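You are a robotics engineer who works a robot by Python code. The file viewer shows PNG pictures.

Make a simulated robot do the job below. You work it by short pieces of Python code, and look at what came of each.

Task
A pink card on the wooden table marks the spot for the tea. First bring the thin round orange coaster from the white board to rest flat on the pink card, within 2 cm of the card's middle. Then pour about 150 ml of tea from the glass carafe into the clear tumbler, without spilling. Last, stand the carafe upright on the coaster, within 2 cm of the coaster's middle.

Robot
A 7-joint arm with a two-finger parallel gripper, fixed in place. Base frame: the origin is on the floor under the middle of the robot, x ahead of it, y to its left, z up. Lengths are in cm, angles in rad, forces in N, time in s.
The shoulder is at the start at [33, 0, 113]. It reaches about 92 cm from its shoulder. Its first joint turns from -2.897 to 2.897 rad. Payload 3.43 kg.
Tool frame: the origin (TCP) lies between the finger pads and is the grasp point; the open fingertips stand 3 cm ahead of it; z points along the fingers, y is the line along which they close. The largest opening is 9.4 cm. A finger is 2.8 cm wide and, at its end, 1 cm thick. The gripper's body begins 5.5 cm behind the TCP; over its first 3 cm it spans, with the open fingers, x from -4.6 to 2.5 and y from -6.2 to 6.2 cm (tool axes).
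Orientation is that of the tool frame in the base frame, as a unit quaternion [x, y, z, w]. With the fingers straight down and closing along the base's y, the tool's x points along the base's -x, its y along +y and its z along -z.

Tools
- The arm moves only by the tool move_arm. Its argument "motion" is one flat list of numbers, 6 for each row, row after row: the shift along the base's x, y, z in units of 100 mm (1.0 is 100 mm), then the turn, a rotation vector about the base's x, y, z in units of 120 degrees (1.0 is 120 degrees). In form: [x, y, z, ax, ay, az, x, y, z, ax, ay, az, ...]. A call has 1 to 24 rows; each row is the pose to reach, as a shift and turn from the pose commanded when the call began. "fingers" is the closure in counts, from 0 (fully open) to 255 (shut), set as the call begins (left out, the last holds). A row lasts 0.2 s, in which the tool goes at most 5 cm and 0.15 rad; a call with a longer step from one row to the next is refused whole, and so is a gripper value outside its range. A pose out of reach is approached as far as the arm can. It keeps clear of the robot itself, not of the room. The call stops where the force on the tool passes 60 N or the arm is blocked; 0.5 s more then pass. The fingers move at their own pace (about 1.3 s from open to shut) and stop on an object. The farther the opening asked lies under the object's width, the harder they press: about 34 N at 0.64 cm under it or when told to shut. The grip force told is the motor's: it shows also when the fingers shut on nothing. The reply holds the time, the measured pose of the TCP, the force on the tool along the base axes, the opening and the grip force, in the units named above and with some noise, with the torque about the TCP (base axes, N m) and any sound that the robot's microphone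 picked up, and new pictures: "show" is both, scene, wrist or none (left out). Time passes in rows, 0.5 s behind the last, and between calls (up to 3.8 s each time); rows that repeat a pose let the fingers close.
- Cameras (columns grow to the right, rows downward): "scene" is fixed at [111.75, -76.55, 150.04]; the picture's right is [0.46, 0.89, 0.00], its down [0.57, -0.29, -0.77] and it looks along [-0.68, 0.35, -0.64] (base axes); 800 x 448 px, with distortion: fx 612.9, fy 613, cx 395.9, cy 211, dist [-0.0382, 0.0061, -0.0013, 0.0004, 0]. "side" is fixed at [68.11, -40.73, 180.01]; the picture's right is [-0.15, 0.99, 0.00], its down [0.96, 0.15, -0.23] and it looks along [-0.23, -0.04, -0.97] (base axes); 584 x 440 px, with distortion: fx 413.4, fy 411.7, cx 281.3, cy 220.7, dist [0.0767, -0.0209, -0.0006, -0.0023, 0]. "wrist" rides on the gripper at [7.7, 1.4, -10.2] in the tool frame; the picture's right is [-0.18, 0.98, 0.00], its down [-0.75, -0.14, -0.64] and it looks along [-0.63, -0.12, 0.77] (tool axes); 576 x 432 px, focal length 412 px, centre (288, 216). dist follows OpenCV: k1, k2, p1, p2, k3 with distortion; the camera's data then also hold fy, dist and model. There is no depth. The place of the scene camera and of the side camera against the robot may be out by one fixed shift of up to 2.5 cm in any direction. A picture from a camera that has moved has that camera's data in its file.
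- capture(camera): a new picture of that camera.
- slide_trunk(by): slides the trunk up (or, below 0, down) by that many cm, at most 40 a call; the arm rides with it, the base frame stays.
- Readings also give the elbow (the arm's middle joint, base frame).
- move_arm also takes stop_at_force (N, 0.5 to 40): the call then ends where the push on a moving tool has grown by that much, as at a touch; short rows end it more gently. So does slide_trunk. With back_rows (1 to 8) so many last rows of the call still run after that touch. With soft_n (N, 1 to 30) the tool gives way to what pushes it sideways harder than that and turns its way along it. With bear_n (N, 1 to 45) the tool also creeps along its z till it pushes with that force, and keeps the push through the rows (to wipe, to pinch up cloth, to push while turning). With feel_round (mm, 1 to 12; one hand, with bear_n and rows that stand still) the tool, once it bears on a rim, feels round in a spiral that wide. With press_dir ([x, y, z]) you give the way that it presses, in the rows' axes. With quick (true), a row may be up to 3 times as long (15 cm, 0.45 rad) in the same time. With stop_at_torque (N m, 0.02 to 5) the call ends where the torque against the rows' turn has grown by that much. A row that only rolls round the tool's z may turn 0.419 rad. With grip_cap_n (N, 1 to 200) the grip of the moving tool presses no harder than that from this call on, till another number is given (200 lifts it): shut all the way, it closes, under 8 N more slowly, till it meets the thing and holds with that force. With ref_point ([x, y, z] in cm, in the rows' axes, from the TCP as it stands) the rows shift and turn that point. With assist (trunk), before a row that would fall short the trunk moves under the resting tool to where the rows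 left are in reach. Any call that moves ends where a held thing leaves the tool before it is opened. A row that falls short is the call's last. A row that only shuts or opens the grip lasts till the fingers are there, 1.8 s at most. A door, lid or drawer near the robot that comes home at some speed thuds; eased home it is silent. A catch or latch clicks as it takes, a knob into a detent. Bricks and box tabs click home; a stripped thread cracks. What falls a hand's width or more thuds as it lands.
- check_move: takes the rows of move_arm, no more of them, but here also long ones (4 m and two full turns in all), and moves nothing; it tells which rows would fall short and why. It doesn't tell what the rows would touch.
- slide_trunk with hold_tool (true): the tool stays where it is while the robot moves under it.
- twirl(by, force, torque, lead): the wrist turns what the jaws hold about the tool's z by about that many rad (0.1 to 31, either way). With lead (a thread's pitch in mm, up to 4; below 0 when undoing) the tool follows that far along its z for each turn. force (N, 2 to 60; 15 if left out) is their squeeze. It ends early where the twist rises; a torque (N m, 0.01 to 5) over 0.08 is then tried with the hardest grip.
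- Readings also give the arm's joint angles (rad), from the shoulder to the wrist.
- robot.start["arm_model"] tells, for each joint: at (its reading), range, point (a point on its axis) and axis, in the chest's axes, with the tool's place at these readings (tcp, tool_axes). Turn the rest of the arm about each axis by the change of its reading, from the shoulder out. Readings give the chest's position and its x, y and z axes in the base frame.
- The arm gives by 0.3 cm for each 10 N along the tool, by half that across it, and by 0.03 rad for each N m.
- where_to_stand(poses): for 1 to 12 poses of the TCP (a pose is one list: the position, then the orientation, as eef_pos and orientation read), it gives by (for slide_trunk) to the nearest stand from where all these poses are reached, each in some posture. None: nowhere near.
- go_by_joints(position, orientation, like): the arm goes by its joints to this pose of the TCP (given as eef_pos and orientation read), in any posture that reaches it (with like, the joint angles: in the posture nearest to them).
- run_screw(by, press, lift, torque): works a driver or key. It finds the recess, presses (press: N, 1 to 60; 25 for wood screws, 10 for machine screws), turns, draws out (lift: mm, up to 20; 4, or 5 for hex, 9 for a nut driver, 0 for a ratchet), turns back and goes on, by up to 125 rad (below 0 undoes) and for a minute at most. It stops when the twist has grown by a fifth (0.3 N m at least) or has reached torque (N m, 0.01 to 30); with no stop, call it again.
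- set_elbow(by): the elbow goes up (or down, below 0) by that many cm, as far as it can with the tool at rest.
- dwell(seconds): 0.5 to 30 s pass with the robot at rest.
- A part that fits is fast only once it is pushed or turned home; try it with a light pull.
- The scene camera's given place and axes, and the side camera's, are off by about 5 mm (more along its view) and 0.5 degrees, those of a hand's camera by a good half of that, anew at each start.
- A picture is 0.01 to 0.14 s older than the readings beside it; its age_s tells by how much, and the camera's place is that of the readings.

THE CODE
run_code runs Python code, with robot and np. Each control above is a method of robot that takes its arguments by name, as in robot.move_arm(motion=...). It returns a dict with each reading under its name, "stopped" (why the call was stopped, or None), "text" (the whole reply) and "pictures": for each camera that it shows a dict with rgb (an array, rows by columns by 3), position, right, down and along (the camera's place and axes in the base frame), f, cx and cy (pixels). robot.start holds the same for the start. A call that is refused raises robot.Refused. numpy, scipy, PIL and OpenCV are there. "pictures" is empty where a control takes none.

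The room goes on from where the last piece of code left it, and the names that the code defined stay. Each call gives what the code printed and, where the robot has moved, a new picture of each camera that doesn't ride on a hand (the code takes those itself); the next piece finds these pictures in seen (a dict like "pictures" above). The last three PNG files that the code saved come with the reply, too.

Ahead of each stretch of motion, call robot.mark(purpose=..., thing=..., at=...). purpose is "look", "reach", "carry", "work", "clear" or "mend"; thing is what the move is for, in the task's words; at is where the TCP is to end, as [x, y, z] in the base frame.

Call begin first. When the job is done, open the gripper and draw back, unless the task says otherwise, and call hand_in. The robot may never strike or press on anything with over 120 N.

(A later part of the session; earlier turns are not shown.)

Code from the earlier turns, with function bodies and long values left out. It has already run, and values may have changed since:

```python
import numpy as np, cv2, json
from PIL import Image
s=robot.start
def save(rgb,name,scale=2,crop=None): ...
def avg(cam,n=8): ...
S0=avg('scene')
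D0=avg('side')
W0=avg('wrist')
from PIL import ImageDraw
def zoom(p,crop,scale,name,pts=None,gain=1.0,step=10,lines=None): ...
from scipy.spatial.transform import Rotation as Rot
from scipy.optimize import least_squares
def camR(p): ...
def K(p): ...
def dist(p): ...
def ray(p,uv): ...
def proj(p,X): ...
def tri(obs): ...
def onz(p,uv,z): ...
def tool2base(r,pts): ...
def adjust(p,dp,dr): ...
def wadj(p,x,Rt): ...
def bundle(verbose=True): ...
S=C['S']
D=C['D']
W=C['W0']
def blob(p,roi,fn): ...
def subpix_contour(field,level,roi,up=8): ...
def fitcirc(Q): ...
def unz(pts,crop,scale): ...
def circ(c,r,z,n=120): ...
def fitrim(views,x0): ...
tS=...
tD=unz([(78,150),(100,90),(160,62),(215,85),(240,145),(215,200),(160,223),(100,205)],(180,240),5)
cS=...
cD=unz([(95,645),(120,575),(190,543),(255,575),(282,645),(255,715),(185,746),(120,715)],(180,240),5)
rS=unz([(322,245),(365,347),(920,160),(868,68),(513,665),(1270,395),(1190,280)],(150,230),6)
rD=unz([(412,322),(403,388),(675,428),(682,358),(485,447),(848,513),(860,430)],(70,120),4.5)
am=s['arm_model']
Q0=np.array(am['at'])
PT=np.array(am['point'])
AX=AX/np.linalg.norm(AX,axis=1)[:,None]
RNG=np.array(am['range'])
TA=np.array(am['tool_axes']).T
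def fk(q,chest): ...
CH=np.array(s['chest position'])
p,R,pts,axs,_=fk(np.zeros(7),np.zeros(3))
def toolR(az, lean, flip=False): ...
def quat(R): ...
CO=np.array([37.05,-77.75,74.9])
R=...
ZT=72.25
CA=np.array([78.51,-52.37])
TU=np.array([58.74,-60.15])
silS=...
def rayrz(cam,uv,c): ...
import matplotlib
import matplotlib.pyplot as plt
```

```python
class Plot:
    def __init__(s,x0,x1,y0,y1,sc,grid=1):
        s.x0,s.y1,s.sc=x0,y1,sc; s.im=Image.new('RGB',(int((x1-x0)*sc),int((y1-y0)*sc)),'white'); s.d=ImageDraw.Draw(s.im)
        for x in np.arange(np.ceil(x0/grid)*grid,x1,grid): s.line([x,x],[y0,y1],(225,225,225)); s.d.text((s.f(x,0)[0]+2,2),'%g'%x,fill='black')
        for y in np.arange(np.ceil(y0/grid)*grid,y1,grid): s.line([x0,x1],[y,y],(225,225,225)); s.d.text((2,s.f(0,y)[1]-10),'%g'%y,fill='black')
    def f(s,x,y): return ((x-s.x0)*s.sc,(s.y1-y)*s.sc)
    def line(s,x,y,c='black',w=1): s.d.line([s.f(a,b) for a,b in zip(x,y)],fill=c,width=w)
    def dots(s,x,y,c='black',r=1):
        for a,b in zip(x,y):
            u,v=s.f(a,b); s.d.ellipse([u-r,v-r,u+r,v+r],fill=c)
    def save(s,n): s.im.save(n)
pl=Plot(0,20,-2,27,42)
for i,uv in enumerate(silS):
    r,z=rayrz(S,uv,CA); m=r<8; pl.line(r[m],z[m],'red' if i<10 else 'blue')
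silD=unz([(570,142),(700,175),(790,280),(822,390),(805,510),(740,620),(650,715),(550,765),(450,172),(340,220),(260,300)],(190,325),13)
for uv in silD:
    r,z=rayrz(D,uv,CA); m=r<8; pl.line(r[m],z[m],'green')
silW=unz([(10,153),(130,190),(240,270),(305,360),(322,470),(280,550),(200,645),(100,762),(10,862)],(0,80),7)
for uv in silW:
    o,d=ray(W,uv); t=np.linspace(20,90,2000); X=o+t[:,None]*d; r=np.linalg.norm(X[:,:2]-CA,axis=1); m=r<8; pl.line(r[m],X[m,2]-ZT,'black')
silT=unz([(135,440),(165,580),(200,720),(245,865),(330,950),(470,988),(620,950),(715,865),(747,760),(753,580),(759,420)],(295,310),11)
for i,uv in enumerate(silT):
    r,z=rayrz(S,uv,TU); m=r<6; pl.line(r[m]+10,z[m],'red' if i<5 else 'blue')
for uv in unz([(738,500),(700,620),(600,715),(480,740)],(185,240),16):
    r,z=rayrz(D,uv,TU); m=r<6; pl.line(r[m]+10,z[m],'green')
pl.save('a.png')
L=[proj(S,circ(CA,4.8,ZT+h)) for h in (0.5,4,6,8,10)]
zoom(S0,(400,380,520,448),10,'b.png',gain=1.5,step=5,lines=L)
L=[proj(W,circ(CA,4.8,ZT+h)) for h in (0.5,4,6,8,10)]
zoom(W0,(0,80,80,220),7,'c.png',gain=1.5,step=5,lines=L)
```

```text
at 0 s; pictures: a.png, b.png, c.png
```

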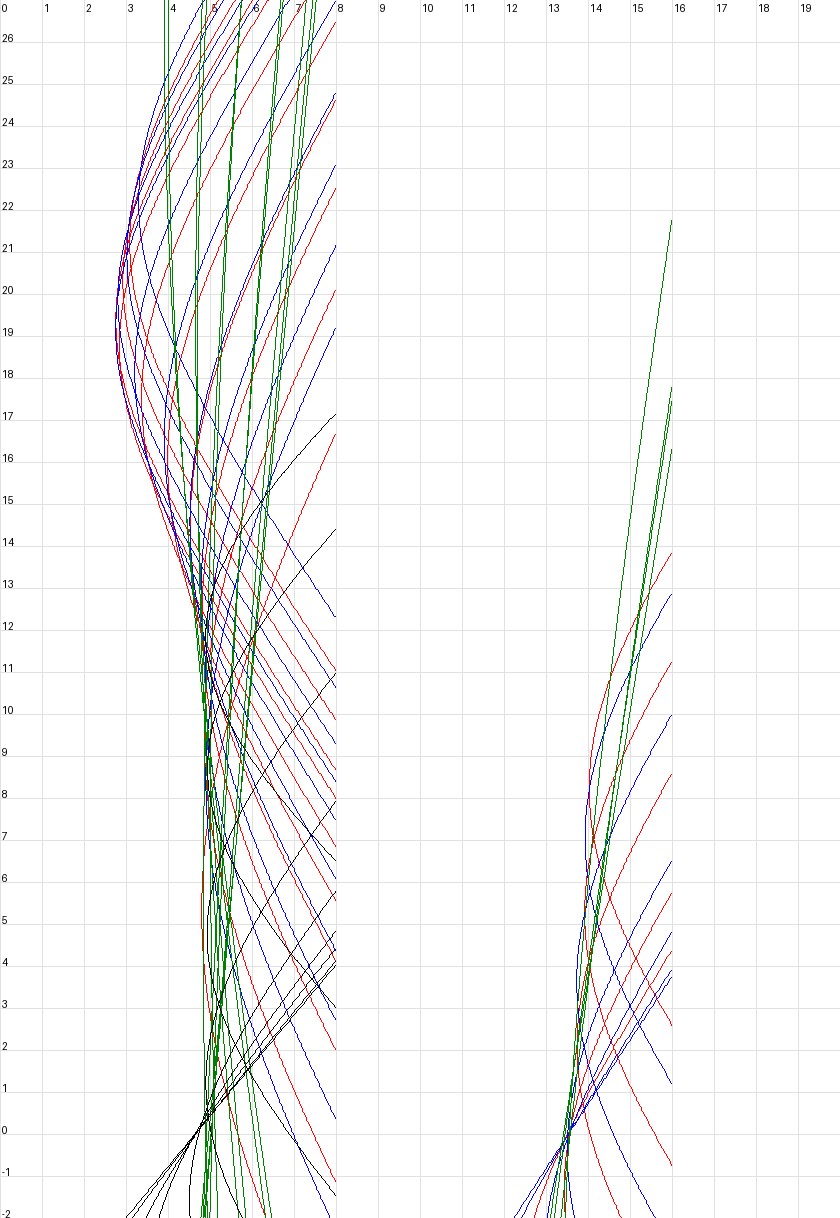

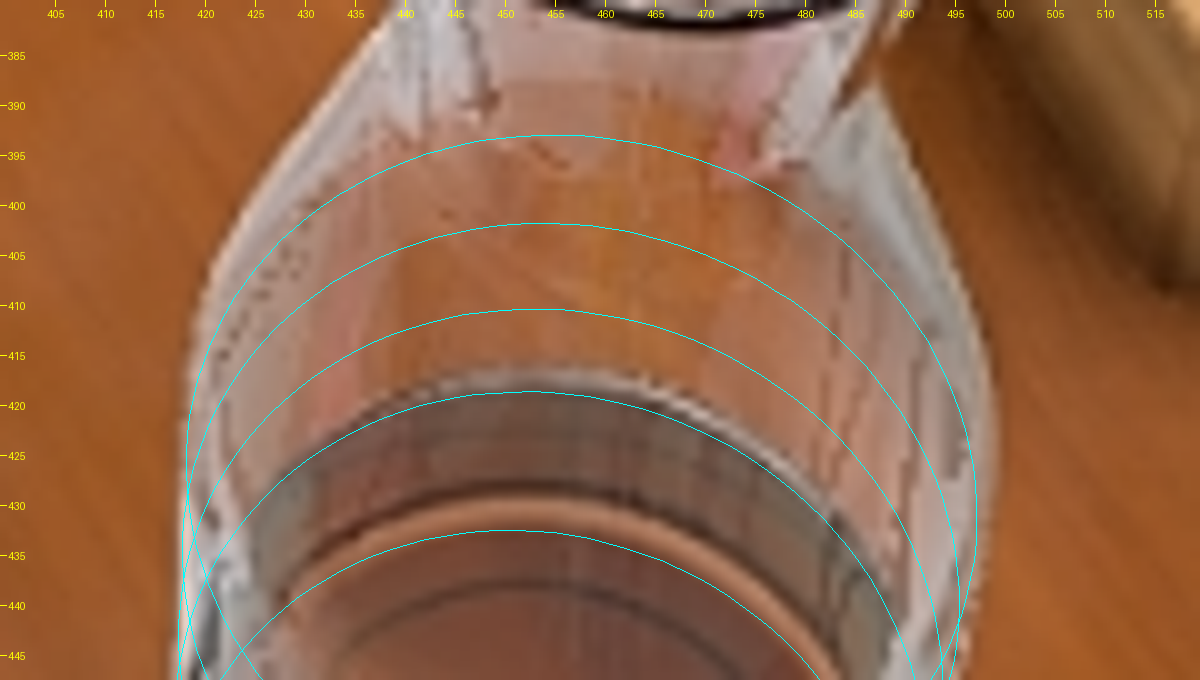

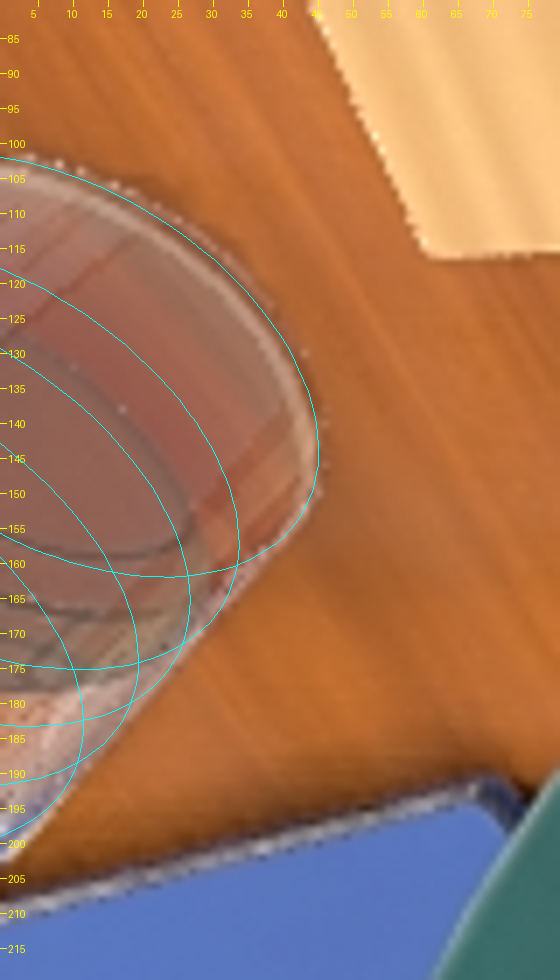

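```python
from scipy.spatial.transform import Slerp
from scipy.interpolate import CubicSpline, PchipInterpolator
ZB=74.9
# ---- obstacles (boxes: centre, half, yaw) and upright cylinders
def box(x0,x1,y0,y1,z0,z1,yaw=0): return ('b',np.array([x0+x1,y0+y1,z0+z1])/2,np.array([x1-x0,y1-y0,z1-z0])/2,yaw)
OBS={'table':box(-60,110,-111,-22.7,68,ZT),'board':box(-9,51.6,-94,-25,ZT,ZB+0.1),'post':box(49.3,51.6,-46.6,-44.3,ZT,146),'post2':box(-9,-6.7,-46.6,-44.3,ZT,146),'post3':box(49.3,51.6,-94,-91.8,ZT,146),
'beam':box(-9,51.6,-46.6,-36,138,148),'beam2':box(49,51.6,-94,-44,138,148),'ramp':box(43.2,47.1,-73.7,-59.5,ZB,87.8),'ramp2':box(42.6,47.6,-59.5,-51,ZB,77),
'shogi':box(-4,32,-65,-31,ZB,76),'block':box(71.1-4.75,71.1+4.75,-34.7-4.75,-34.7+4.75,ZT,78.35,np.radians(-6)),'book':box(86.5,110,-75,-50,ZT,75),
'tumbler':('c',TU,4.0,ZT,81.2),'carafe':('c',CA,4.9,ZT,ZT+14),'neck':('c',CA,3.7,ZT+14,96.9)}
def sdf(o,X):
    if o[0]=='b':
        Y=(X-o[1])@Rot.from_euler('z',o[3]).as_matrix(); q=np.abs(Y)-o[2]
    else:
        q=np.c_[np.linalg.norm(X[:,:2]-o[1],axis=1)-o[2],np.abs(X[:,2]-(o[3]+o[4])/2)-(o[4]-o[3])/2]
    return np.linalg.norm(np.maximum(q,0),axis=1)+np.minimum(q.max(1),0)
def gridbox(x0,x1,y0,y1,z0,z1,st=0.8):
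    g=np.stack(np.meshgrid(*[np.linspace(a,b,max(2,int((b-a)/st)+2)) for a,b in((x0,x1),(y0,y1),(z0,z1))]),-1).reshape(-1,3); return g
def handpts(op):
    h=op/2; F=[]
    for sg in(1,-1):
        for b in (gridbox(-1.4,1.4,h,h+1.0,1,3),gridbox(-1.5,1.5,h,h+1.7,-5.5,1),gridbox(-1.6,1.6,h-1,h+1.5,-8.5,-5.5)):
            F.append(b*np.array([1,sg,1]))
    F=np.vstack(F)
    a=np.linspace(0,2*np.pi,20)
    B=np.vstack([gridbox(-2.5,2.5,-5.2,5.2,-12,-5.5,1.2),gridbox(-4.8,-2.5,-3,3,-12,-5.5,1.2)]+[np.c_[5*np.cos(a),5*np.sin(a),np.full(20,z)] for z in np.arange(-25,-11,1.5)])
    Cm=np.vstack([gridbox(6.5,10.5,-0.8,3.6,-13.3,-9.3,1.2),gridbox(2,7,0.3,2.5,-13,-10.5,1.2)])
    return {'fing':F,'body':B,'cam':Cm}
def armcaps(q,chest):
    _,_,pts,axs,Rs=fk(q,chest)
    R5,t5=Rs[4]; fe=R5@(PT[5]-AX[5]*6.47)+t5
    R3,t3=Rs[2]; ue=pts[2]+axs[2]*26
    return {'upper':(np.linspace(pts[1],ue,12),7.),'elbow':(np.array([pts[3]+axs[3]*k for k in(-3,0,3)]),7.),'fore':(np.linspace(pts[4],fe,12),5.5),'wrist':(np.linspace(fe,pts[5],4),5.5)}
def clear(p,R,op,q=None,chest=None,extra=None,skip=()):
    out={}
    parts={k:(v@R.T+p,0) for k,v in handpts(op).items()}
    if extra is not None: parts['held']=(extra@R.T+p,0)
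    if q is not None: parts.update(armcaps(q,chest))
    for k,(X,r) in parts.items():
        for n,o in OBS.items():
            if n in skip or (k,n) in skip: continue
            out[(k,n)]=sdf(o,X).min()-r
    return out
def ikstep(q,p,R,chest,it=30,null=0.0):
    q=np.array(q,float)
    for _ in range(it):
        pp,RR,pts,axs,_r=fk(q,chest)
        e=np.r_[(p-pp)/100,Rot.from_matrix(R@RR.T).as_rotvec()*0.3]
        if np.linalg.norm(e)<2e-5: break
        J=np.vstack([np.cross(axs,(pp-pts)/100).T,axs.T*0.3]); free=np.ones(7)
        for _k in range(3):
            Jf=J*free; dq=Jf.T@np.linalg.solve(Jf@Jf.T+1e-5*np.eye(6),e)
            bad=((q+dq<RNG[:,0])&(dq<0))|((q+dq>RNG[:,1])&(dq>0))
            if not bad.any(): break
            free[bad]=0
        q=np.clip(q+dq*min(1,0.2/max(1e-9,np.abs(dq).max())),RNG[:,0]-0.005,RNG[:,1]+0.005)
    return q,np.linalg.norm(e[:3])*100+np.linalg.norm(e[3:])*10
def sim(path,q,chest,op,extra=None,skip=(),show=True,thr=6):
    mins={};qs=[]
    for i,(p,R) in enumerate(path):
        q,err=ikstep(q,p,R,chest); qs.append(q)
        c=clear(p,R,op,q,chest,extra,skip)
        for k,v in c.items():
            if k not in mins or v<mins[k][0]: mins[k]=(round(float(v),1),i)
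        if show and (i%3==0 or i==len(path)-1 or err>0.1): print(i,p,'q',q,'elb',fk(q,chest)[2][3],'err %.2f'%err)
    print('clear:',sorted([(v,k) for k,v in mins.items() if v[0]<thr]))
    return q
def rows(path,p0,R0):
    out=[]
    for p,R in path: out+=list((p-p0)/10)+list(Rot.from_matrix(R@R0.T).as_rotvec()/np.radians(120))
    return [float(v) for v in out]
def steps(path,p0,R0):
    P_=[(p0,R0)]+list(path)
    return np.array([[np.linalg.norm(b[0]-a[0]),Rot.from_matrix(b[1]@a[1].T).magnitude()] for a,b in zip(P_[:-1],P_[1:])])
def ease(n,a=0.25,b=0.3):
    t=np.linspace(0,1,2001); v=np.minimum(1,np.minimum(t/max(a,1e-6),(1-t)/max(b,1e-6))); v=0.5-0.5*np.cos(np.pi*v)
    u=np.cumsum(v); u=(u-u[0])/(u[-1]-u[0]); return np.interp(np.arange(1,n+1)/n,t,u)
def flow(keys,n,a=0.25,b=0.3,mk=None):
    # keys: rows of [x,y,z,az,lean]; smooth path through them, eased
    mk=mk or (lambda k:(k[:3],toolR(k[3],k[4])))
    Kk=np.array(keys,float); w=np.ones(Kk.shape[1]); w[3:]=np.radians(1)*33
    d=np.r_[0,np.cumsum(np.linalg.norm(np.diff(Kk,axis=0)*w,axis=1))]
    sp=PchipInterpolator(d,Kk); tt=np.linspace(0,d[-1],300); Ps=[mk(k) for k in sp(tt)]
    st=steps(Ps[1:],*Ps[0]); L=np.r_[0,np.cumsum(((st[:,0]/5)**4+(st[:,1]/0.15)**4)**0.25)]
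    return [mk(sp(np.interp(u*L[-1],L,tt))) for u in ease(n,a,b)]
def pose(r): return np.array(r['eef_pos'],float),Rot.from_quat(r['orientation']).as_matrix()
last=s; CMD=pose(s)
def brief(r):
    print({k:r[k] for k in r if k not in('text','pictures','chest axes','arm_model')})
def go(path,**kw):
    global last,CMD
    r=robot.move_arm(motion=rows(path,*CMD),**kw); last=r
    CMD=pose(r) if r['stopped'] else path[-1]
    return r
def grasp_pose(c,az,lean,dz=0):
    R=toolR(az,lean); return np.array(c)+[0,0,dz]-R@np.array([-1.4,0,3]),R
for az in(-80,-75,-70,-65):
    for lean in(30,33,36):
        p,R=grasp_pose(CO,az,lean); c=clear(p,R,8.4); print(az,lean,np.hypot(*((p-R[:,2]*20.5)[:2]-CH[:2])).round(1),{k[0]:round(float(v),1) for k,v in c.items() if k[1]=='ramp'})
AZ,LE=-72,33
pg,Rg=grasp_pose(CO,AZ,LE); print(pg)
keys=[[65.01,-9.4,115.24,-180,0],[52,-27,111,-140,10],[38,-45,106,-100,22],[35.5,-62,101,-80,30],[pg[0]-0.5,pg[1]+1.5,pg[2]+20,AZ,LE]]
path1=flow(keys,24); print(steps(path1,*CMD).max(0))
q1=sim(path1,s['joint angles'],CH,8.4,thr=12)
print(robot.check_move(motion=rows(path1,*CMD))['text'])
```

```text
-80 30 67.3 {'fing': 0.9, 'body': 1.6, 'cam': 7.1}
-80 33 66.3 {'fing': 0.9, 'body': 1.6, 'cam': 6.8}
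-80 36 65.2 {'fing': 0.9, 'body': 1.6, 'cam': 6.5}
-75 30 67.5 {'fing': 1.1, 'body': 1.8, 'cam': 7.1}
-75 33 66.5 {'fing': 1.1, 'body': 1.8, 'cam': 6.8}
-75 36 65.4 {'fing': 1.1, 'body': 1.8, 'cam': 6.6}
-70 30 67.8 {'fing': 1.3, 'body': 2.0, 'cam': 7.0}
-70 33 66.8 {'fing': 1.3, 'body': 2.0, 'cam': 6.8}
-70 36 65.8 {'fing': 1.3, 'body': 2.0, 'cam': 6.6}
-65 30 68.1 {'fing': 1.4, 'body': 2.1, 'cam': 6.9}
-65 33 67.1 {'fing': 1.4, 'body': 2.1, 'cam': 6.8}
-65 36 66.2 {'fing': 1.4, 'body': 2.2, 'cam': 6.7}
[ 36.91 -77.31  78.18]
[4.95 0.13]
0 [ 64.96  -9.48 115.22] q [-0.66  1.72  1.02  1.96 -1.95 -2.01 -1.42] elb [ 63.56  19.84 120.48] err 0.00
3 [ 62.21 -13.26 114.36] q [-0.59  1.76  1.07  2.   -2.01 -1.92 -1.7 ] elb [ 64.8   17.19 121.78] err 0.00
6 [ 55.37 -22.53 112.13] q [-0.38  1.86  1.21  2.06 -2.1  -1.66 -2.31] elb [ 66.97   9.59 124.77] err 0.00
9 [ 47.51 -32.   109.67] q [-0.12  1.97  1.35  2.08 -2.07 -1.33 -2.91] elb [ 67.07   0.28 128.  ] err 0.00
10 [ 44.6  -34.94 108.86] q [-0.07  1.97  1.43  2.03 -2.1  -1.23 -2.91] elb [ 67.16  -1.4  127.73] err 2.69
11 [ 41.84 -38.02 107.99] q [-0.    1.97  1.52  1.97 -2.14 -1.12 -2.91] elb [ 67.12  -3.72 127.42] err 5.03
12 [ 39.48 -41.43 107.02] q [ 0.09  1.97  1.62  1.9  -2.18 -1.   -2.91] elb [ 66.8   -6.86 127.06] err 6.89
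13 [ 37.9  -45.36 105.9 ] q [ 0.21  1.97  1.75  1.8  -2.25 -0.88 -2.91] elb [ 65.94 -10.79 126.63] err 8.16
14 [ 36.88 -49.68 104.58] q [ 0.35  1.97  1.89  1.68 -2.33 -0.75 -2.91] elb [ 64.36 -15.23 126.16] err 9.01
15 [ 36.09 -54.21 103.17] q [ 0.51  1.97  2.04  1.55 -2.45 -0.62 -2.91] elb [ 61.83 -19.95 125.66] err 9.68
16 [ 35.6  -58.94 101.79] q [ 0.69  1.97  2.21  1.4  -2.6  -0.52 -2.91] elb [ 58.13 -24.72 125.16] err 10.20
17 [ 35.51 -63.71 100.6 ] q [ 0.74  1.97  2.21  1.31 -2.62 -0.54 -2.91] elb [ 56.9  -25.92 125.16] err 8.23
18 [ 35.67 -68.01  99.66] q [ 0.78  1.97  2.21  1.23 -2.62 -0.55 -2.91] elb [ 55.92 -26.8  125.16] err 7.57
19 [ 35.92 -71.46  98.97] q [ 0.8   1.97  2.21  1.17 -2.62 -0.56 -2.91] elb [ 55.2  -27.39 125.16] err 8.18
20 [ 36.16 -73.85  98.53] q [ 0.82  1.97  2.21  1.13 -2.61 -0.57 -2.91] elb [ 54.74 -27.76 125.16] err 9.13
21 [ 36.33 -75.21  98.29] q [ 0.83  1.97  2.21  1.11 -2.61 -0.58 -2.91] elb [ 54.49 -27.96 125.16] err 9.81
22 [ 36.4  -75.74  98.19] q [ 0.83  1.97  2.21  1.1  -2.61 -0.58 -2.91] elb [ 54.39 -28.03 125.16] err 10.10
23 [ 36.41 -75.81  98.18] q [ 0.83  1.97  2.21  1.1  -2.6  -0.58 -2.91] elb [ 54.38 -28.04 125.16] err 10.14
clear: [((-5.6, 14), ('wrist', 'post')), ((-2.0, 23), ('fore', 'post')), ((3.6, 11), ('fing', 'post')), ((4.3, 10), ('body', 'beam')), ((4.6, 11), ('body', 'post')), ((5.3, 9), ('wrist', 'beam')), ((5.6, 9), ('fore', 'beam')), ((6.0, 23), ('elbow', 'beam')), ((7.4, 23), ('fing', 'ramp')), ((8.0, 10), ('cam', 'post')), ((8.7, 22), ('upper', 'beam')), ((8.8, 23), ('elbow', 'post')), ((10.0, 11), ('body', 'beam2')), ((10.0, 12), ('wrist', 'beam2')), ((10.0, 23), ('fore', 'beam2')), ((11.8, 23), ('elbow', 'beam2'))]
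would fall short: row 11, 12, 13, 14, 15, 16, 17, 18, 19, 20, 21, 22, 23, 24 (row 11: the arm would meet the robot's body; short by 1.1 cm and 0.035 rad; another posture of the arm reaches the last pose; with assist the robot looks for a place from which the rows are in reach)
at 0 s; pictures: scene, side
```

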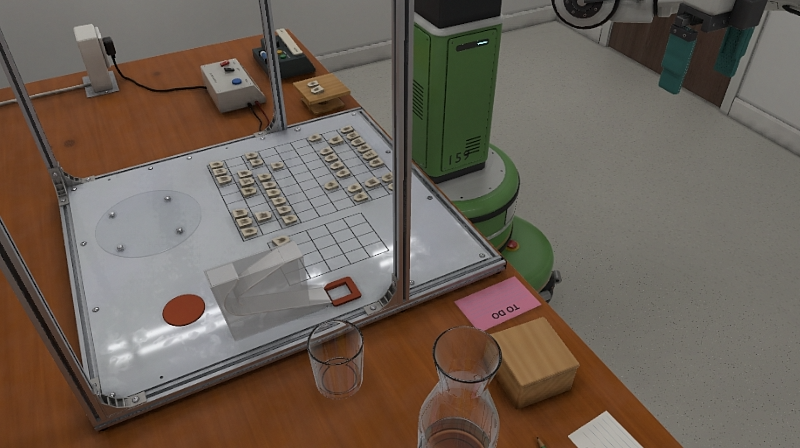

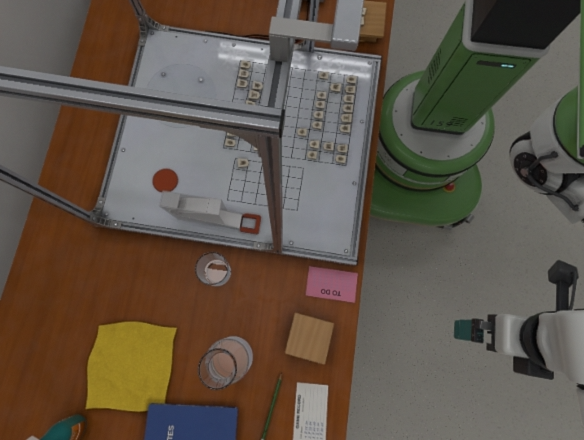

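```python
def gp(c,az,lean,flip=True,dz=0):
    R=toolR(az,lean,flip); return np.array(c)+[0,0,dz]-R@np.array([1.4 if flip else -1.4,0,3]),R
rng=np.random.default_rng(0)
def manifold(p,R,chest,n=150,op=8.4,extra=None,skip=()):
    sols=[]
    for _ in range(n):
        q=rng.uniform(RNG[:,0],RNG[:,1]); q[3]=rng.uniform(0.6,2)
        q,e=ikstep(q,p,R,chest,it=60)
        if e<0.03 and not any(np.abs(q-x).max()<0.3 for x in sols): sols.append(q)
    return sols
pg,Rg=gp(CO,-72,33)
ch=CH+[0,0,-14]
sols=manifold(pg,Rg,ch,250)
for q in sorted(sols,key=lambda q:(q[5]>0,q[2])):
    c=clear(pg,Rg,8.4,q,ch); arm={k:v for k,v in c.items() if k[0] in('upper','elbow','fore','wrist')}; k=min(arm,key=arm.get)
    print(q,'elb',fk(q,ch)[2][3],k,round(arm[k],1))
```

```text
[ 1.91  1.83 -2.23  1.15  1.85 -0.58  0.47] elb [ 23.78 -35.48 106.21] ('fore', 'ramp') 2.3
[ 1.98  1.31 -1.26  1.12  1.01 -1.18  0.35] elb [ 21.95 -34.7   90.54] ('fore', 'ramp') 2.3
[ 1.86  1.17 -0.9   1.07  0.74 -1.33  0.2 ] elb [ 25.79 -34.51  86.58] ('upper', 'shogi') 1.4
[ 1.64  1.08 -0.39  0.99  0.4  -1.44 -0.02] elb [ 31.97 -34.47  84.58] ('upper', 'shogi') -1.5
[ 1.45  1.1   0.04  0.91  0.08 -1.45 -0.21] elb [ 37.04 -34.58  85.44] ('upper', 'board') 0.1
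[ 1.33  1.16  0.37  0.85 -0.16 -1.42 -0.34] elb [ 40.18 -34.75  87.3 ] ('fore', 'ramp') 0.6
[ 1.16  1.43  1.24  0.71 -0.9  -1.2  -0.62] elb [ 44.36 -35.36  95.12] ('fore', 'post') -1.3
[ 1.16  1.54  1.55  0.68 -1.19 -1.09 -0.67] elb [ 44.33 -35.57  97.95] ('fore', 'post') -1.4
[-1.4  -1.11  2.52  1.03  0.55 -1.4   0.08] elb [ 29.15 -34.46  85.04] ('upper', 'shogi') -0.7
[ 1.89  1.26 -0.75  0.72 -2.33  1.23  2.99] elb [ 24.2  -35.23  90.11] ('upper', 'shogi') 4.5
[ 1.7   1.11 -0.1   0.82 -2.85  1.39  2.8 ] elb [ 28.98 -34.81  85.98] ('upper', 'shogi') -0.4
[1.24 1.2  1.02 1.03 2.61 1.41 2.33] elb [ 41.35 -34.49  87.33] ('elbow', 'board') 3.0
[1.11 1.56 1.76 1.13 2.03 1.1  2.  ] elb [ 46.29 -34.87  97.69] ('fore', 'post') 0.9
[1.16 1.75 2.11 1.15 1.76 0.89 1.9 ] elb [ 44.71 -35.17 103.5 ] ('fore', 'post') 2.1
at 0 s; pictures: none, as the robot has not moved
```

```python
def rotm(a,t):
    c,s_=np.cos(t),np.sin(t); Kx=np.array([[0,-a[2],a[1]],[a[2],0,-a[0]],[-a[1],a[0],0]]); return np.eye(3)+s_*Kx+(1-c)*Kx@Kx
TCP0=np.array(am['tcp'])
def fk(q,chest):
    R=np.eye(3);t=np.zeros(3);pts=np.zeros((7,3));axs=np.zeros((7,3));Rs=[]
    for i in range(7):
        p=R@PT[i]+t; a=R@AX[i]; pts[i]=p+chest; axs[i]=a
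        Ri=rotm(a,q[i]-Q0[i]); R=Ri@R; t=Ri@(t-p)+p; Rs.append((R,t+chest))
    return R@TCP0+t+chest,R@TA,pts,axs,Rs
def jac(q,chest):
    pp,RR,pts,axs,_=fk(q,chest); return np.vstack([np.cross(axs,(pp-pts)/100).T,axs.T*0.3])
def trace(q,p,R,chest,st=0.2,n=40):
    out=[q]
    for sg in(1,-1):
        qq=q.copy(); prev=None; L=[]
        for _ in range(n):
            v=np.linalg.svd(jac(qq,chest))[2][-1]
            if prev is None: v=v*sg*np.sign(v[2])
            elif v@prev<0: v=-v
            prev=v; qn=qq+v*st
            if (qn<RNG[:,0]).any() or (qn>RNG[:,1]).any(): break
            qq,e=ikstep(qn,p,R,chest)
            if e>0.05: break
            L.append(qq)
        out=out+L if sg==1 else L[::-1]+out
    return out
def showman(q,p,R,chest,op=8.4,st=0.2,every=1):
    for q in trace(q,p,R,chest,st)[::every]:
        c=clear(p,R,op,q,chest); print(q,'elb',fk(q,chest)[2][3],{k[0][:2]+'/'+k[1]:round(float(v),1) for k,v in c.items() if k[0] in('upper','elbow','fore','wrist') and v<6})
for q in([1.16,1.54,1.55,0.68,-1.19,-1.09,-0.67],[1.91,1.83,-2.23,1.15,1.85,-0.58,0.47],[1.16,1.75,2.11,1.15,1.76,0.89,1.9]):
    q,_=ikstep(q,pg,Rg,ch); print('---'); showman(q,pg,Rg,ch,st=0.25)
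```

```text
: 2.4, 'wr/ramp': 4.6}
[ 1.16  1.42  1.2   0.71 -0.88 -1.21 -0.61] elb [ 44.33 -35.34  94.83] {'up/post': 3.6, 'el/post': 2.8, 'fo/post': -1.2, 'fo/ramp': 3.1, 'wr/ramp': 4.8}
[ 1.16  1.48  1.38  0.69 -1.03 -1.15 -0.64] elb [ 44.43 -35.46  96.43] {'up/post': 3.5, 'el/post': 2.8, 'fo/post': -1.4, 'fo/ramp': 3.8, 'wr/ramp': 4.9}
[ 1.16  1.54  1.55  0.68 -1.19 -1.09 -0.67] elb [ 44.33 -35.57  97.96] {'up/post': 3.3, 'el/post': 3.0, 'fo/post': -1.4, 'fo/ramp': 4.5, 'wr/ramp': 5.0}
[ 1.17  1.6   1.72  0.67 -1.35 -1.03 -0.68] elb [ 44.06 -35.67  99.4 ] {'up/post': 3.2, 'el/post': 3.0, 'fo/post': -1.2, 'fo/ramp': 5.0, 'wr/ramp': 5.0}
[ 1.18  1.65  1.89  0.66 -1.52 -0.97 -0.69] elb [ 43.65 -35.75 100.74] {'up/post': 3.2, 'el/post': 2.9, 'fo/post': -0.8, 'fo/ramp': 5.1, 'wr/ramp': 5.1}
[ 1.2   1.7   2.06  0.66 -1.68 -0.91 -0.69] elb [ 43.13 -35.82 101.99] {'up/post': 3.3, 'el/post': 2.9, 'fo/post': -0.3, 'fo/ramp': 5.1, 'wr/ramp': 5.1}
[ 1.23  1.75  2.22  0.67 -1.85 -0.85 -0.68] elb [ 42.5  -35.88 103.15] {'up/post': 3.6, 'el/post': 3.0, 'fo/post': 0.4, 'fo/ramp': 5.0, 'wr/ramp': 5.0}
[ 1.26  1.79  2.39  0.68 -2.02 -0.79 -0.66] elb [ 41.77 -35.92 104.24] {'up/post': 4.0, 'el/post': 3.1, 'fo/post': 1.1, 'fo/ramp': 5.0, 'wr/ramp': 5.0}
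[ 1.29  1.82  2.55  0.7  -2.19 -0.73 -0.63] elb [ 40.95 -35.95 105.25] {'up/post': 4.7, 'el/post': 3.4, 'fo/post': 2.0, 'fo/ramp': 4.8, 'wr/ramp': 4.8}
---
[ 1.79  1.91 -2.48  1.1   2.2  -0.47  0.31] elb [ 27.4  -35.64 108.68] {'fo/ramp': 2.3, 'wr/ramp': 2.3}
[ 1.85  1.88 -2.36  1.13  2.02 -0.52  0.4 ] elb [ 25.59 -35.57 107.7 ] {'fo/ramp': 2.3, 'wr/ramp': 2.3}
[ 1.91  1.83 -2.23  1.15  1.85 -0.58  0.47] elb [ 23.79 -35.48 106.23] {'fo/ramp': 2.3, 'wr/ramp': 2.3}
[ 1.96  1.76 -2.08  1.15  1.69 -0.67  0.5 ] elb [ 22.17 -35.38 104.25] {'fo/ramp': 2.3, 'wr/ramp': 2.3}
[ 2.    1.68 -1.93  1.16  1.55 -0.76  0.51] elb [ 20.92 -35.25 101.83] {'fo/ramp': 2.3, 'wr/ramp': 2.3}
[ 2.02  1.6  -1.78  1.15  1.41 -0.87  0.5 ] elb [ 20.21 -35.12  99.12] {'fo/ramp': 2.3, 'wr/ramp': 2.3}
[ 2.03  1.5  -1.62  1.15  1.28 -0.97  0.47] elb [ 20.1  -34.98  96.3 ] {'fo/ramp': 2.3, 'wr/ramp': 2.3}
[ 2.01  1.41 -1.46  1.13  1.16 -1.07  0.42] elb [ 20.61 -34.84  93.54] {'fo/ramp': 2.3, 'wr/ramp': 2.3}
[ 1.99  1.33 -1.29  1.12  1.03 -1.16  0.36] elb [ 21.68 -34.72  91.01] {'el/shogi': 5.2, 'fo/ramp': 2.3, 'wr/ramp': 2.3}
[ 1.94  1.25 -1.13  1.1   0.91 -1.24  0.3 ] elb [ 23.21 -34.61  88.82] {'up/board': 5.3, 'up/shogi': 4.3, 'el/board': 4.3, 'el/shogi': 3.3, 'fo/ramp': 2.4, 'wr/ramp': 2.4}
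[ 1.88  1.19 -0.96  1.08  0.79 -1.31  0.22] elb [ 25.09 -34.53  87.08] {'up/table': 5.8, 'up/board': 3.0, 'up/shogi': 2.0, 'el/table': 5.6, 'el/board': 2.8, 'el/shogi': 1.8, 'fo/ramp': 2.4, 'wr/ramp': 2.4}
[ 1.81  1.14 -0.78  1.05  0.66 -1.36  0.15] elb [ 27.18 -34.48  85.8 ] {'up/table': 4.1, 'up/board': 1.4, 'up/shogi': 0.4, 'el/table': 4.6, 'el/board': 1.9, 'el/shogi': 0.9, 'fo/ramp': 2.4, 'fo/shogi': 5.4, 'wr/ramp': 2.6}
[ 1.74  1.1  -0.6   1.03  0.54 -1.4   0.07] elb [ 29.38 -34.46  84.98] {'up/table': 3.0, 'up/board': 0.2, 'up/shogi': -0.8, 'el/table': 4.2, 'el/board': 1.5, 'el/shogi': 0.5, 'fo/board': 5.8, 'fo/ramp': 2.1, 'fo/shogi': 4.8, 'wr/ramp': 2.7}
[ 1.66  1.08 -0.42  1.    0.42 -1.43 -0.01] elb [ 31.6  -34.46  84.6 ] {'up/table': 2.3, 'up/board': -0.4, 'up/shogi': -1.4, 'el/table': 4.3, 'el/board': 1.5, 'el/shogi': 0.9, 'fo/board': 5.4, 'fo/ramp': 1.8, 'fo/shogi': 4.5, 'wr/ramp': 2.9}
[ 1.57  1.08 -0.24  0.97  0.29 -1.45 -0.09] elb [ 33.77 -34.49  84.63] {'up/table': 2.2, 'up/board': -0.6, 'up/shogi': -1.5, 'el/table': 4.7, 'el/board': 2.0, 'el/shogi': 1.8, 'fo/board': 5.4, 'fo/ramp': 1.3, 'fo/shogi': 5.0, 'wr/ramp': 3.1}
[ 1.49  1.09 -0.07  0.93  0.16 -1.45 -0.16] elb [ 35.84 -34.54  85.03] {'up/table': 2.4, 'up/board': -0.3, 'up/shogi': -0.3, 'el/table': 5.6, 'el/board': 2.9, 'el/shogi': 2.2, 'fo/board': 5.7, 'fo/ramp': 1.0, 'fo/shogi': 5.9, 'wr/ramp': 3.3}
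[ 1.42  1.11  0.11  0.9   0.03 -1.45 -0.24] elb [ 37.77 -34.61  85.76] {'up/table': 3.2, 'up/board': 0.4, 'up/shogi': 1.7, 'el/board': 3.5, 'el/shogi': 2.9, 'fo/post': 5.0, 'fo/ramp': 0.8, 'wr/ramp': 3.6}
[ 1.35  1.14  0.29  0.87 -0.11 -1.43 -0.31] elb [ 39.5  -34.71  86.78] {'up/table': 4.3, 'up/board': 1.5, 'up/shogi': 4.1, 'el/board': 4.0, 'el/post': 5.0, 'el/shogi': 4.0, 'fo/post': 3.5, 'fo/ramp': 0.6, 'wr/ramp': 3.8}
[ 1.3   1.18  0.47  0.83 -0.24 -1.4  -0.38] elb [ 41.   -34.81  88.05] {'up/table': 5.7, 'up/board': 2.9, 'el/board': 4.8, 'el/post': 4.2, 'el/shogi': 5.5, 'fo/post': 2.1, 'fo/ramp': 0.7, 'wr/ramp': 4.0}
[ 1.25  1.23  0.64  0.8  -0.39 -1.37 -0.45] elb [ 42.24 -34.93  89.51] {'up/board': 4.7, 'up/post': 5.2, 'el/board': 5.8, 'el/post': 3.6, 'fo/post': 1.0, 'fo/ramp': 1.1, 'wr/ramp': 4.2}
[ 1.21  1.29  0.82  0.77 -0.53 -1.32 -0.5 ] elb [ 43.19 -35.06  91.1 ] {'up/post': 4.5, 'el/post': 3.2, 'fo/post': 0.0, 'fo/ramp': 1.6, 'wr/ramp': 4.4}
[ 1.18  1.35  0.99  0.74 -0.68 -1.28 -0.56] elb [ 43.87 -35.18  92.75] {'up/post': 4.0, 'el/post': 2.9, 'fo/post': -0.7, 'fo/ramp': 2.2, 'wr/ramp': 4.6}
[ 1.17  1.41  1.16  0.72 -0.84 -1.22 -0.6 ] elb [ 44.27 -35.31  94.41] {'up/post': 3.7, 'el/post': 2.8, 'fo/post': -1.2, 'fo/ramp': 2.9, 'wr/ramp': 4.8}
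[ 1.16  1.47  1.33  0.7  -0.99 -1.16 -0.63] elb [ 44.43 -35.43  96.03] {'up/post': 3.5, 'el/post': 2.8, 'fo/post': -1.4, 'fo/ramp': 3.6, 'wr/ramp': 4.9}
[ 1.16  1.53  1.5   0.68 -1.15 -1.1  -0.66] elb [ 44.37 -35.54  97.58] {'up/post': 3.3, 'el/post': 2.9, 'fo/post': -1.4, 'fo/ramp': 4.3, 'wr/ramp': 5.0}
[ 1.17  1.58  1.68  0.67 -1.31 -1.04 -0.68] elb [ 44.14 -35.64  99.04] {'up/post': 3.2, 'el/post': 3.0, 'fo/post': -1.2, 'fo/ramp': 4.9, 'wr/ramp': 5.0}
[ 1.18  1.64  1.85  0.66 -1.47 -0.98 -0.69] elb [ 43.77 -35.73 100.41] {'up/post': 3.2, 'el/post': 2.9, 'fo/post': -0.9, 'fo/ramp': 5.1, 'wr/ramp': 5.1}
[ 1.2   1.69  2.02  0.66 -1.64 -0.92 -0.69] elb [ 43.27 -35.8  101.68] {'up/post': 3.3, 'el/post': 2.9, 'fo/post': -0.4, 'fo/ramp': 5.1, 'wr/ramp': 5.1}
[ 1.22  1.73  2.18  0.67 -1.81 -0.86 -0.68] elb [ 42.67 -35.86 102.87] {'up/post': 3.5, 'el/post': 2.9, 'fo/post': 0.2, 'fo/ramp': 5.0, 'wr/ramp': 5.0}
[ 1.25  1.78  2.35  0.68 -1.98 -0.81 -0.66] elb [ 41.96 -35.91 103.97] {'up/post': 3.9, 'el/post': 3.1, 'fo/post': 0.9, 'fo/ramp': 5.0, 'wr/ramp': 5.0}
[ 1.29  1.82  2.51  0.7  -2.15 -0.75 -0.63] elb [ 41.17 -35.94 105.  ] {'up/post': 4.5, 'el/post': 3.3, 'fo/post': 1.8, 'fo/ramp': 4.9, 'wr/ramp': 4.9}
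---
[1.33 1.14 0.79 0.98 2.78 1.44 2.44] elb [ 38.69 -34.49  85.8 ] {'up/table': 4.1, 'up/board': 1.4, 'up/shogi': 4.7, 'el/table': 4.6, 'el/board': 1.9, 'el/post': 5.6, 'el/shogi': 2.0, 'fo/board': 5.8, 'fo/shogi': 5.8}
[1.26 1.18 0.96 1.02 2.65 1.42 2.35] elb [ 40.72 -34.49  86.89] {'up/table': 5.6, 'up/board': 2.9, 'up/post': 5.9, 'el/table': 5.4, 'el/board': 2.6, 'el/post': 4.6, 'el/shogi': 4.0, 'fo/post': 5.6, 'fo/ramp': 5.8}
[1.2  1.24 1.13 1.04 2.52 1.38 2.27] elb [ 42.6  -34.52  88.42] {'up/board': 4.9, 'up/post': 5.0, 'el/board': 3.9, 'el/post': 3.8, 'fo/post': 4.0, 'fo/ramp': 5.2}
[1.16 1.31 1.3  1.07 2.39 1.33 2.19] elb [ 44.22 -34.57  90.4 ] {'up/post': 4.5, 'el/board': 5.6, 'el/post': 3.2, 'fo/post': 2.7, 'fo/ramp': 4.8}
[1.12 1.39 1.46 1.09 2.26 1.26 2.12] elb [ 45.43 -34.66  92.75] {'up/post': 4.3, 'el/post': 2.9, 'fo/post': 1.7, 'fo/ramp': 4.8}
[1.11 1.48 1.63 1.11 2.14 1.18 2.05] elb [ 46.14 -34.77  95.4 ] {'up/post': 4.2, 'el/post': 2.7, 'fo/post': 1.1, 'fo/ramp': 5.0}
[1.11 1.57 1.79 1.13 2.01 1.09 1.99] elb [ 46.27 -34.9   98.18] {'up/post': 4.0, 'el/post': 2.8, 'fo/post': 0.9, 'fo/ramp': 5.4}
[1.13 1.66 1.95 1.14 1.88 0.99 1.94] elb [ 45.78 -35.03 100.94] {'up/post': 3.9, 'el/post': 2.8, 'fo/post': 1.3}
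[1.16 1.75 2.11 1.15 1.76 0.89 1.9 ] elb [ 44.71 -35.17 103.52] {'up/post': 3.8, 'el/post': 2.8, 'fo/post': 2.1}
[1.21 1.82 2.27 1.16 1.63 0.79 1.88] elb [ 43.14 -35.29 105.76] {'up/post': 4.2, 'el/post': 3.1, 'fo/post': 3.4}
[1.27 1.88 2.43 1.16 1.49 0.69 1.89] elb [ 41.19 -35.41 107.57] {'up/post': 5.0, 'el/post': 3.7, 'fo/post': 5.0}
at 0 s; pictures: none, as the robot has not moved
```

```python
def armcaps(q,chest):
    _,_,pts,axs,Rs=fk(q,chest)
    R5,t5=Rs[4]; fe=R5@(PT[5]-AX[5]*6.47)+t5
    ue=pts[2]+axs[2]*26
    return {'upper':(np.linspace(pts[1],ue,20),6.),'elbow':(np.array([pts[3]+axs[3]*k for k in(-3,0,3)]),6.),'fore':(np.linspace(pts[4],fe,20),5.),'wrist':(np.linspace(fe,pts[5],4),5.)}
caps=armcaps(np.array(s['joint angles']),CH); print({k:(v[0][0],v[0][-1]) for k,v in caps.items()})
for az,le,dz in [(-72,33,-14),(-72,33,-5),(-60,35,-14),(-60,35,-7),(-60,38,0),(-55,37,-14),(-55,37,-7),(-50,40,-14),(-50,40,-8),(-45,42,-14)]:
    p,R=gp(CO,az,le); c_=CH+[0,0,dz]
    q,e=ikstep([1.25,1.75,2.22,0.67,-1.85,-0.85,-0.68],p,R,c_,it=100)
    if e>0.05: print(az,le,dz,'no',e); continue
    out=[]
    for qq in trace(q,p,R,c_,0.25)[::-2][:5]:
        c=clear(p,R,8.4,qq,c_); out.append('q3 %.2f q4 %.2f post %.1f'%(qq[2],qq[3],min(v for k,v in c.items() if k[1]=='post')))
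    print(az,le,dz,out,'ramp %.1f'%min(v for k,v in c.items() if k[1]=='ramp'),'cam %.1f'%min(v for k,v in c.items() if k[0]=='cam'))
zoom(D0,(440,60,584,440),3,'a.png',gain=1.3,step=20,lines=[proj(D,v[0]) for v in caps.values()])
zoom(S0,(500,0,800,110),4.5,'b.png',gain=1.3,step=20,lines=[proj(S,v[0]) for v in caps.values()])
```

```text
{'upper': (array([ 32.95,  -0.08, 112.96]), array([ 61.82,  22.58, 118.6 ])), 'elbow': (array([ 62.24,  20.87, 123.07]), array([ 64.81,  18.85, 118.03])), 'fore': (array([ 68.25,  11.52, 126.31]), array([ 71.15,  -8.52, 135.81])), 'wrist': (array([ 71.15,  -8.52, 135.81]), array([ 64.74,  -9.45, 135.81]))}
-72 33 -14 ['q3 2.55 q4 0.70 post 2.5', 'q3 2.22 q4 0.67 post 0.9', 'q3 1.89 q4 0.66 post -0.3', 'q3 1.55 q4 0.68 post -0.9', 'q3 1.20 q4 0.71 post -0.7'] ramp 1.2 cam 4.3
-72 33 -5 ['q3 2.42 q4 0.57 post 2.5', 'q3 2.09 q4 0.56 post 1.3', 'q3 1.75 q4 0.56 post 0.5', 'q3 1.40 q4 0.59 post 0.2', 'q3 1.05 q4 0.64 post 0.7'] ramp 1.2 cam 4.3
-60 35 -14 ['q3 2.48 q4 0.64 post 4.6', 'q3 2.14 q4 0.62 post 3.1', 'q3 1.80 q4 0.63 post 1.9', 'q3 1.45 q4 0.66 post 1.4', 'q3 1.11 q4 0.71 post 1.6'] ramp 1.5 cam 3.8
-60 35 -7 ['q3 2.51 q4 0.56 post 5.3', 'q3 2.17 q4 0.54 post 3.9', 'q3 1.82 q4 0.55 post 2.8', 'q3 1.48 q4 0.58 post 2.3', 'q3 1.13 q4 0.63 post 2.4'] ramp 1.5 cam 3.8
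-60 38 0 ['q3 2.56 q4 0.45 post 6.7', 'q3 2.22 q4 0.44 post 5.4', 'q3 1.87 q4 0.46 post 4.4', 'q3 1.52 q4 0.49 post 3.8', 'q3 1.17 q4 0.55 post 3.7'] ramp 1.5 cam 3.0
-55 37 -14 ['q3 2.52 q4 0.63 post 5.8', 'q3 2.18 q4 0.61 post 4.4', 'q3 1.84 q4 0.62 post 3.2', 'q3 1.49 q4 0.65 post 2.5', 'q3 1.15 q4 0.70 post 2.6'] ramp 1.5 cam 3.2
-55 37 -7 ['q3 2.55 q4 0.54 post 6.3', 'q3 2.21 q4 0.53 post 5.3', 'q3 1.86 q4 0.54 post 4.2', 'q3 1.52 q4 0.57 post 3.4', 'q3 1.17 q4 0.63 post 3.4'] ramp 1.5 cam 3.2
-50 40 -14 ['q3 2.40 q4 0.61 post 6.2', 'q3 2.06 q4 0.61 post 5.2', 'q3 1.71 q4 0.63 post 4.2', 'q3 1.37 q4 0.68 post 3.7', 'q3 1.03 q4 0.74 post 4.0'] ramp 1.4 cam 2.5
-50 40 -8 ['q3 2.43 q4 0.53 post 6.9', 'q3 2.08 q4 0.53 post 5.6', 'q3 1.74 q4 0.56 post 4.8', 'q3 1.39 q4 0.61 post 4.5', 'q3 1.05 q4 0.67 post 4.6'] ramp 1.4 cam 2.5
-45 42 -14 ['q3 2.44 q4 0.55 post 7.3', 'q3 2.09 q4 0.56 post 6.1', 'q3 1.74 q4 0.58 post 5.0', 'q3 1.40 q4 0.63 post 4.7', 'q3 1.06 q4 0.69 post 5.3'] ramp 1.5 cam 2.0
at 0 s; pictures: a.png, b.png
```

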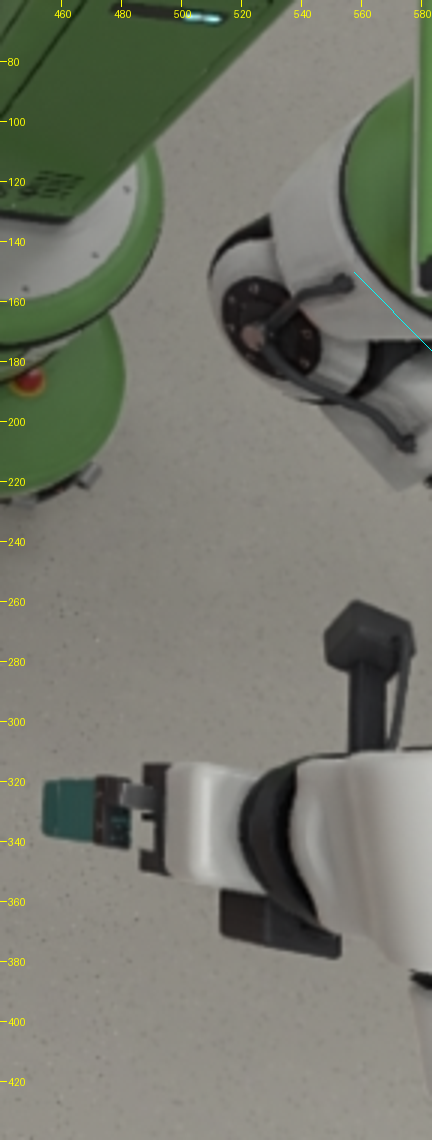

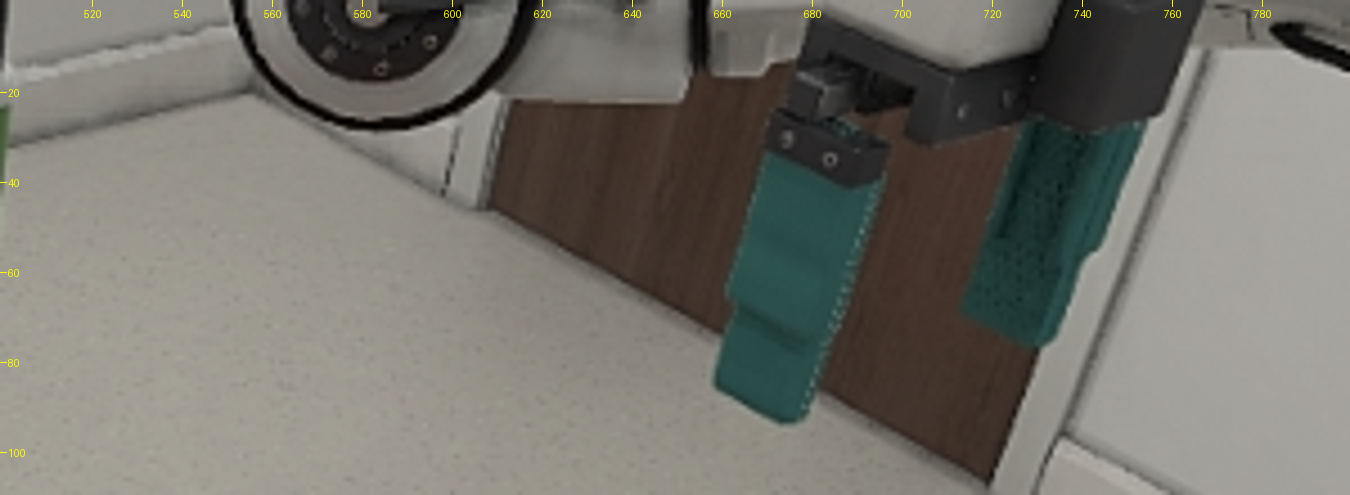

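```python
mkf=lambda k:(k[:3],toolR(k[3],k[4],True))
AZ,LE=-57,37
pg,Rg=gp(CO,AZ,LE); print(pg,Rg)
ch=CH+[0,0,-10]
pre=pg+np.array([-2.2,2.4,6.0])
keysA=[[65.01,-9.4,105.24,0,0],[55,-23,102,-25,8],[41,-35,98,-55,18],[28,-46,94,-75,27]]
keysB=[[28,-46,94,-75,27],[26,-58,91,-70,32],[29,-68,87.5,-62,36],[*pre,AZ,LE]]
keys=keysA+keysB[1:]
path=flow(keys,26,mk=mkf); print(steps(path,*mkf(np.array(keys[0]))).max(0))
q=sim(path,s['joint angles'],ch,8.6,thr=12)
q=sim([(pg,Rg)],q,ch,8.6,thr=7)
p0,R0=mkf(np.array(keys[0]))
print(robot.check_move(motion=rows(path[:24],p0,R0))['text'])
```

```text
[ 36.68 -77.17  78.14] [[-0.43  0.84  0.33]
 [ 0.67  0.54 -0.5 ]
 [-0.6   0.   -0.8 ]]
[4.97 0.13]
0 [ 64.97  -9.47 105.22] q [-0.66  1.72  1.02  1.96 -1.95 -2.01 -1.42] elb [ 63.57  19.83 110.46] err 0.00
3 [ 62.57 -13.28 104.41] q [-0.57  1.74  1.03  2.02 -1.95 -1.96 -1.46] elb [ 65.25  16.66 111.11] err 0.00
6 [ 55.4  -22.57 102.12] q [-0.27  1.8   1.09  2.13 -1.9  -1.83 -1.52] elb [ 68.24   6.31 113.14] err 0.00
9 [ 46.25 -30.75  99.5 ] q [ 0.08  1.86  1.18  2.19 -1.78 -1.7  -1.54] elb [ 67.74  -6.17 114.91] err 0.00
12 [ 35.94 -38.48  96.69] q [ 0.45  1.89  1.31  2.15 -1.61 -1.59 -1.52] elb [ 62.86 -18.45 115.53] err 0.00
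15 [ 27.24 -48.66  93.29] q [ 0.78  1.86  1.48  1.93 -1.38 -1.48 -1.45] elb [ 55.48 -27.72 113.84] err 0.00
18 [ 26.84 -62.79  89.47] q [ 1.02  1.77  1.63  1.45 -1.2  -1.4  -1.36] elb [ 48.87 -33.   110.23] err 0.00
21 [ 31.98 -72.3   85.49] q [ 1.14  1.67  1.68  1.01 -1.11 -1.28 -1.23] elb [ 44.88 -35.25 106.27] err 0.00
24 [ 34.43 -74.73  84.16] q [ 1.18  1.63  1.68  0.86 -1.11 -1.23 -1.15] elb [ 43.69 -35.73 104.91] err 0.00
25 [ 34.48 -74.77  84.14] q [ 1.18  1.63  1.68  0.85 -1.11 -1.22 -1.15] elb [ 43.66 -35.74 104.88] err 0.00
clear: [((1.6, 18), ('fore', 'post')), ((2.7, 25), ('fing', 'ramp')), ((3.8, 21), ('elbow', 'post')), ((4.2, 24), ('upper', 'post')), ((5.5, 25), ('body', 'ramp')), ((5.9, 24), ('fing', 'board')), ((7.3, 10), ('wrist', 'post')), ((8.4, 20), ('fing', 'shogi')), ((8.7, 25), ('fing', 'table')), ((9.2, 25), ('cam', 'shogi')), ((9.4, 11), ('body', 'post')), ((9.7, 12), ('fing', 'post')), ((10.2, 25), ('cam', 'board')), ((11.5, 25), ('cam', 'ramp')), ((11.8, 23), ('body', 'shogi'))]
0 [ 36.68 -77.17  78.14] q [ 1.25  1.53  1.68  0.63 -1.08 -1.09 -1.04] elb [ 41.24 -36.37 100.9 ] err 0.00
clear: [((-0.1, 0), ('fing', 'board')), ((1.4, 0), ('fing', 'ramp')), ((2.6, 0), ('fore', 'post')), ((2.7, 0), ('fing', 'table')), ((2.9, 0), ('body', 'ramp')), ((3.2, 0), ('cam', 'shogi')), ((4.1, 0), ('upper', 'post')), ((4.2, 0), ('cam', 'board')), ((5.3, 0), ('elbow', 'post')), ((6.0, 0), ('body', 'board'))]
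every row is in reach
at 0 s; pictures: scene, side
```

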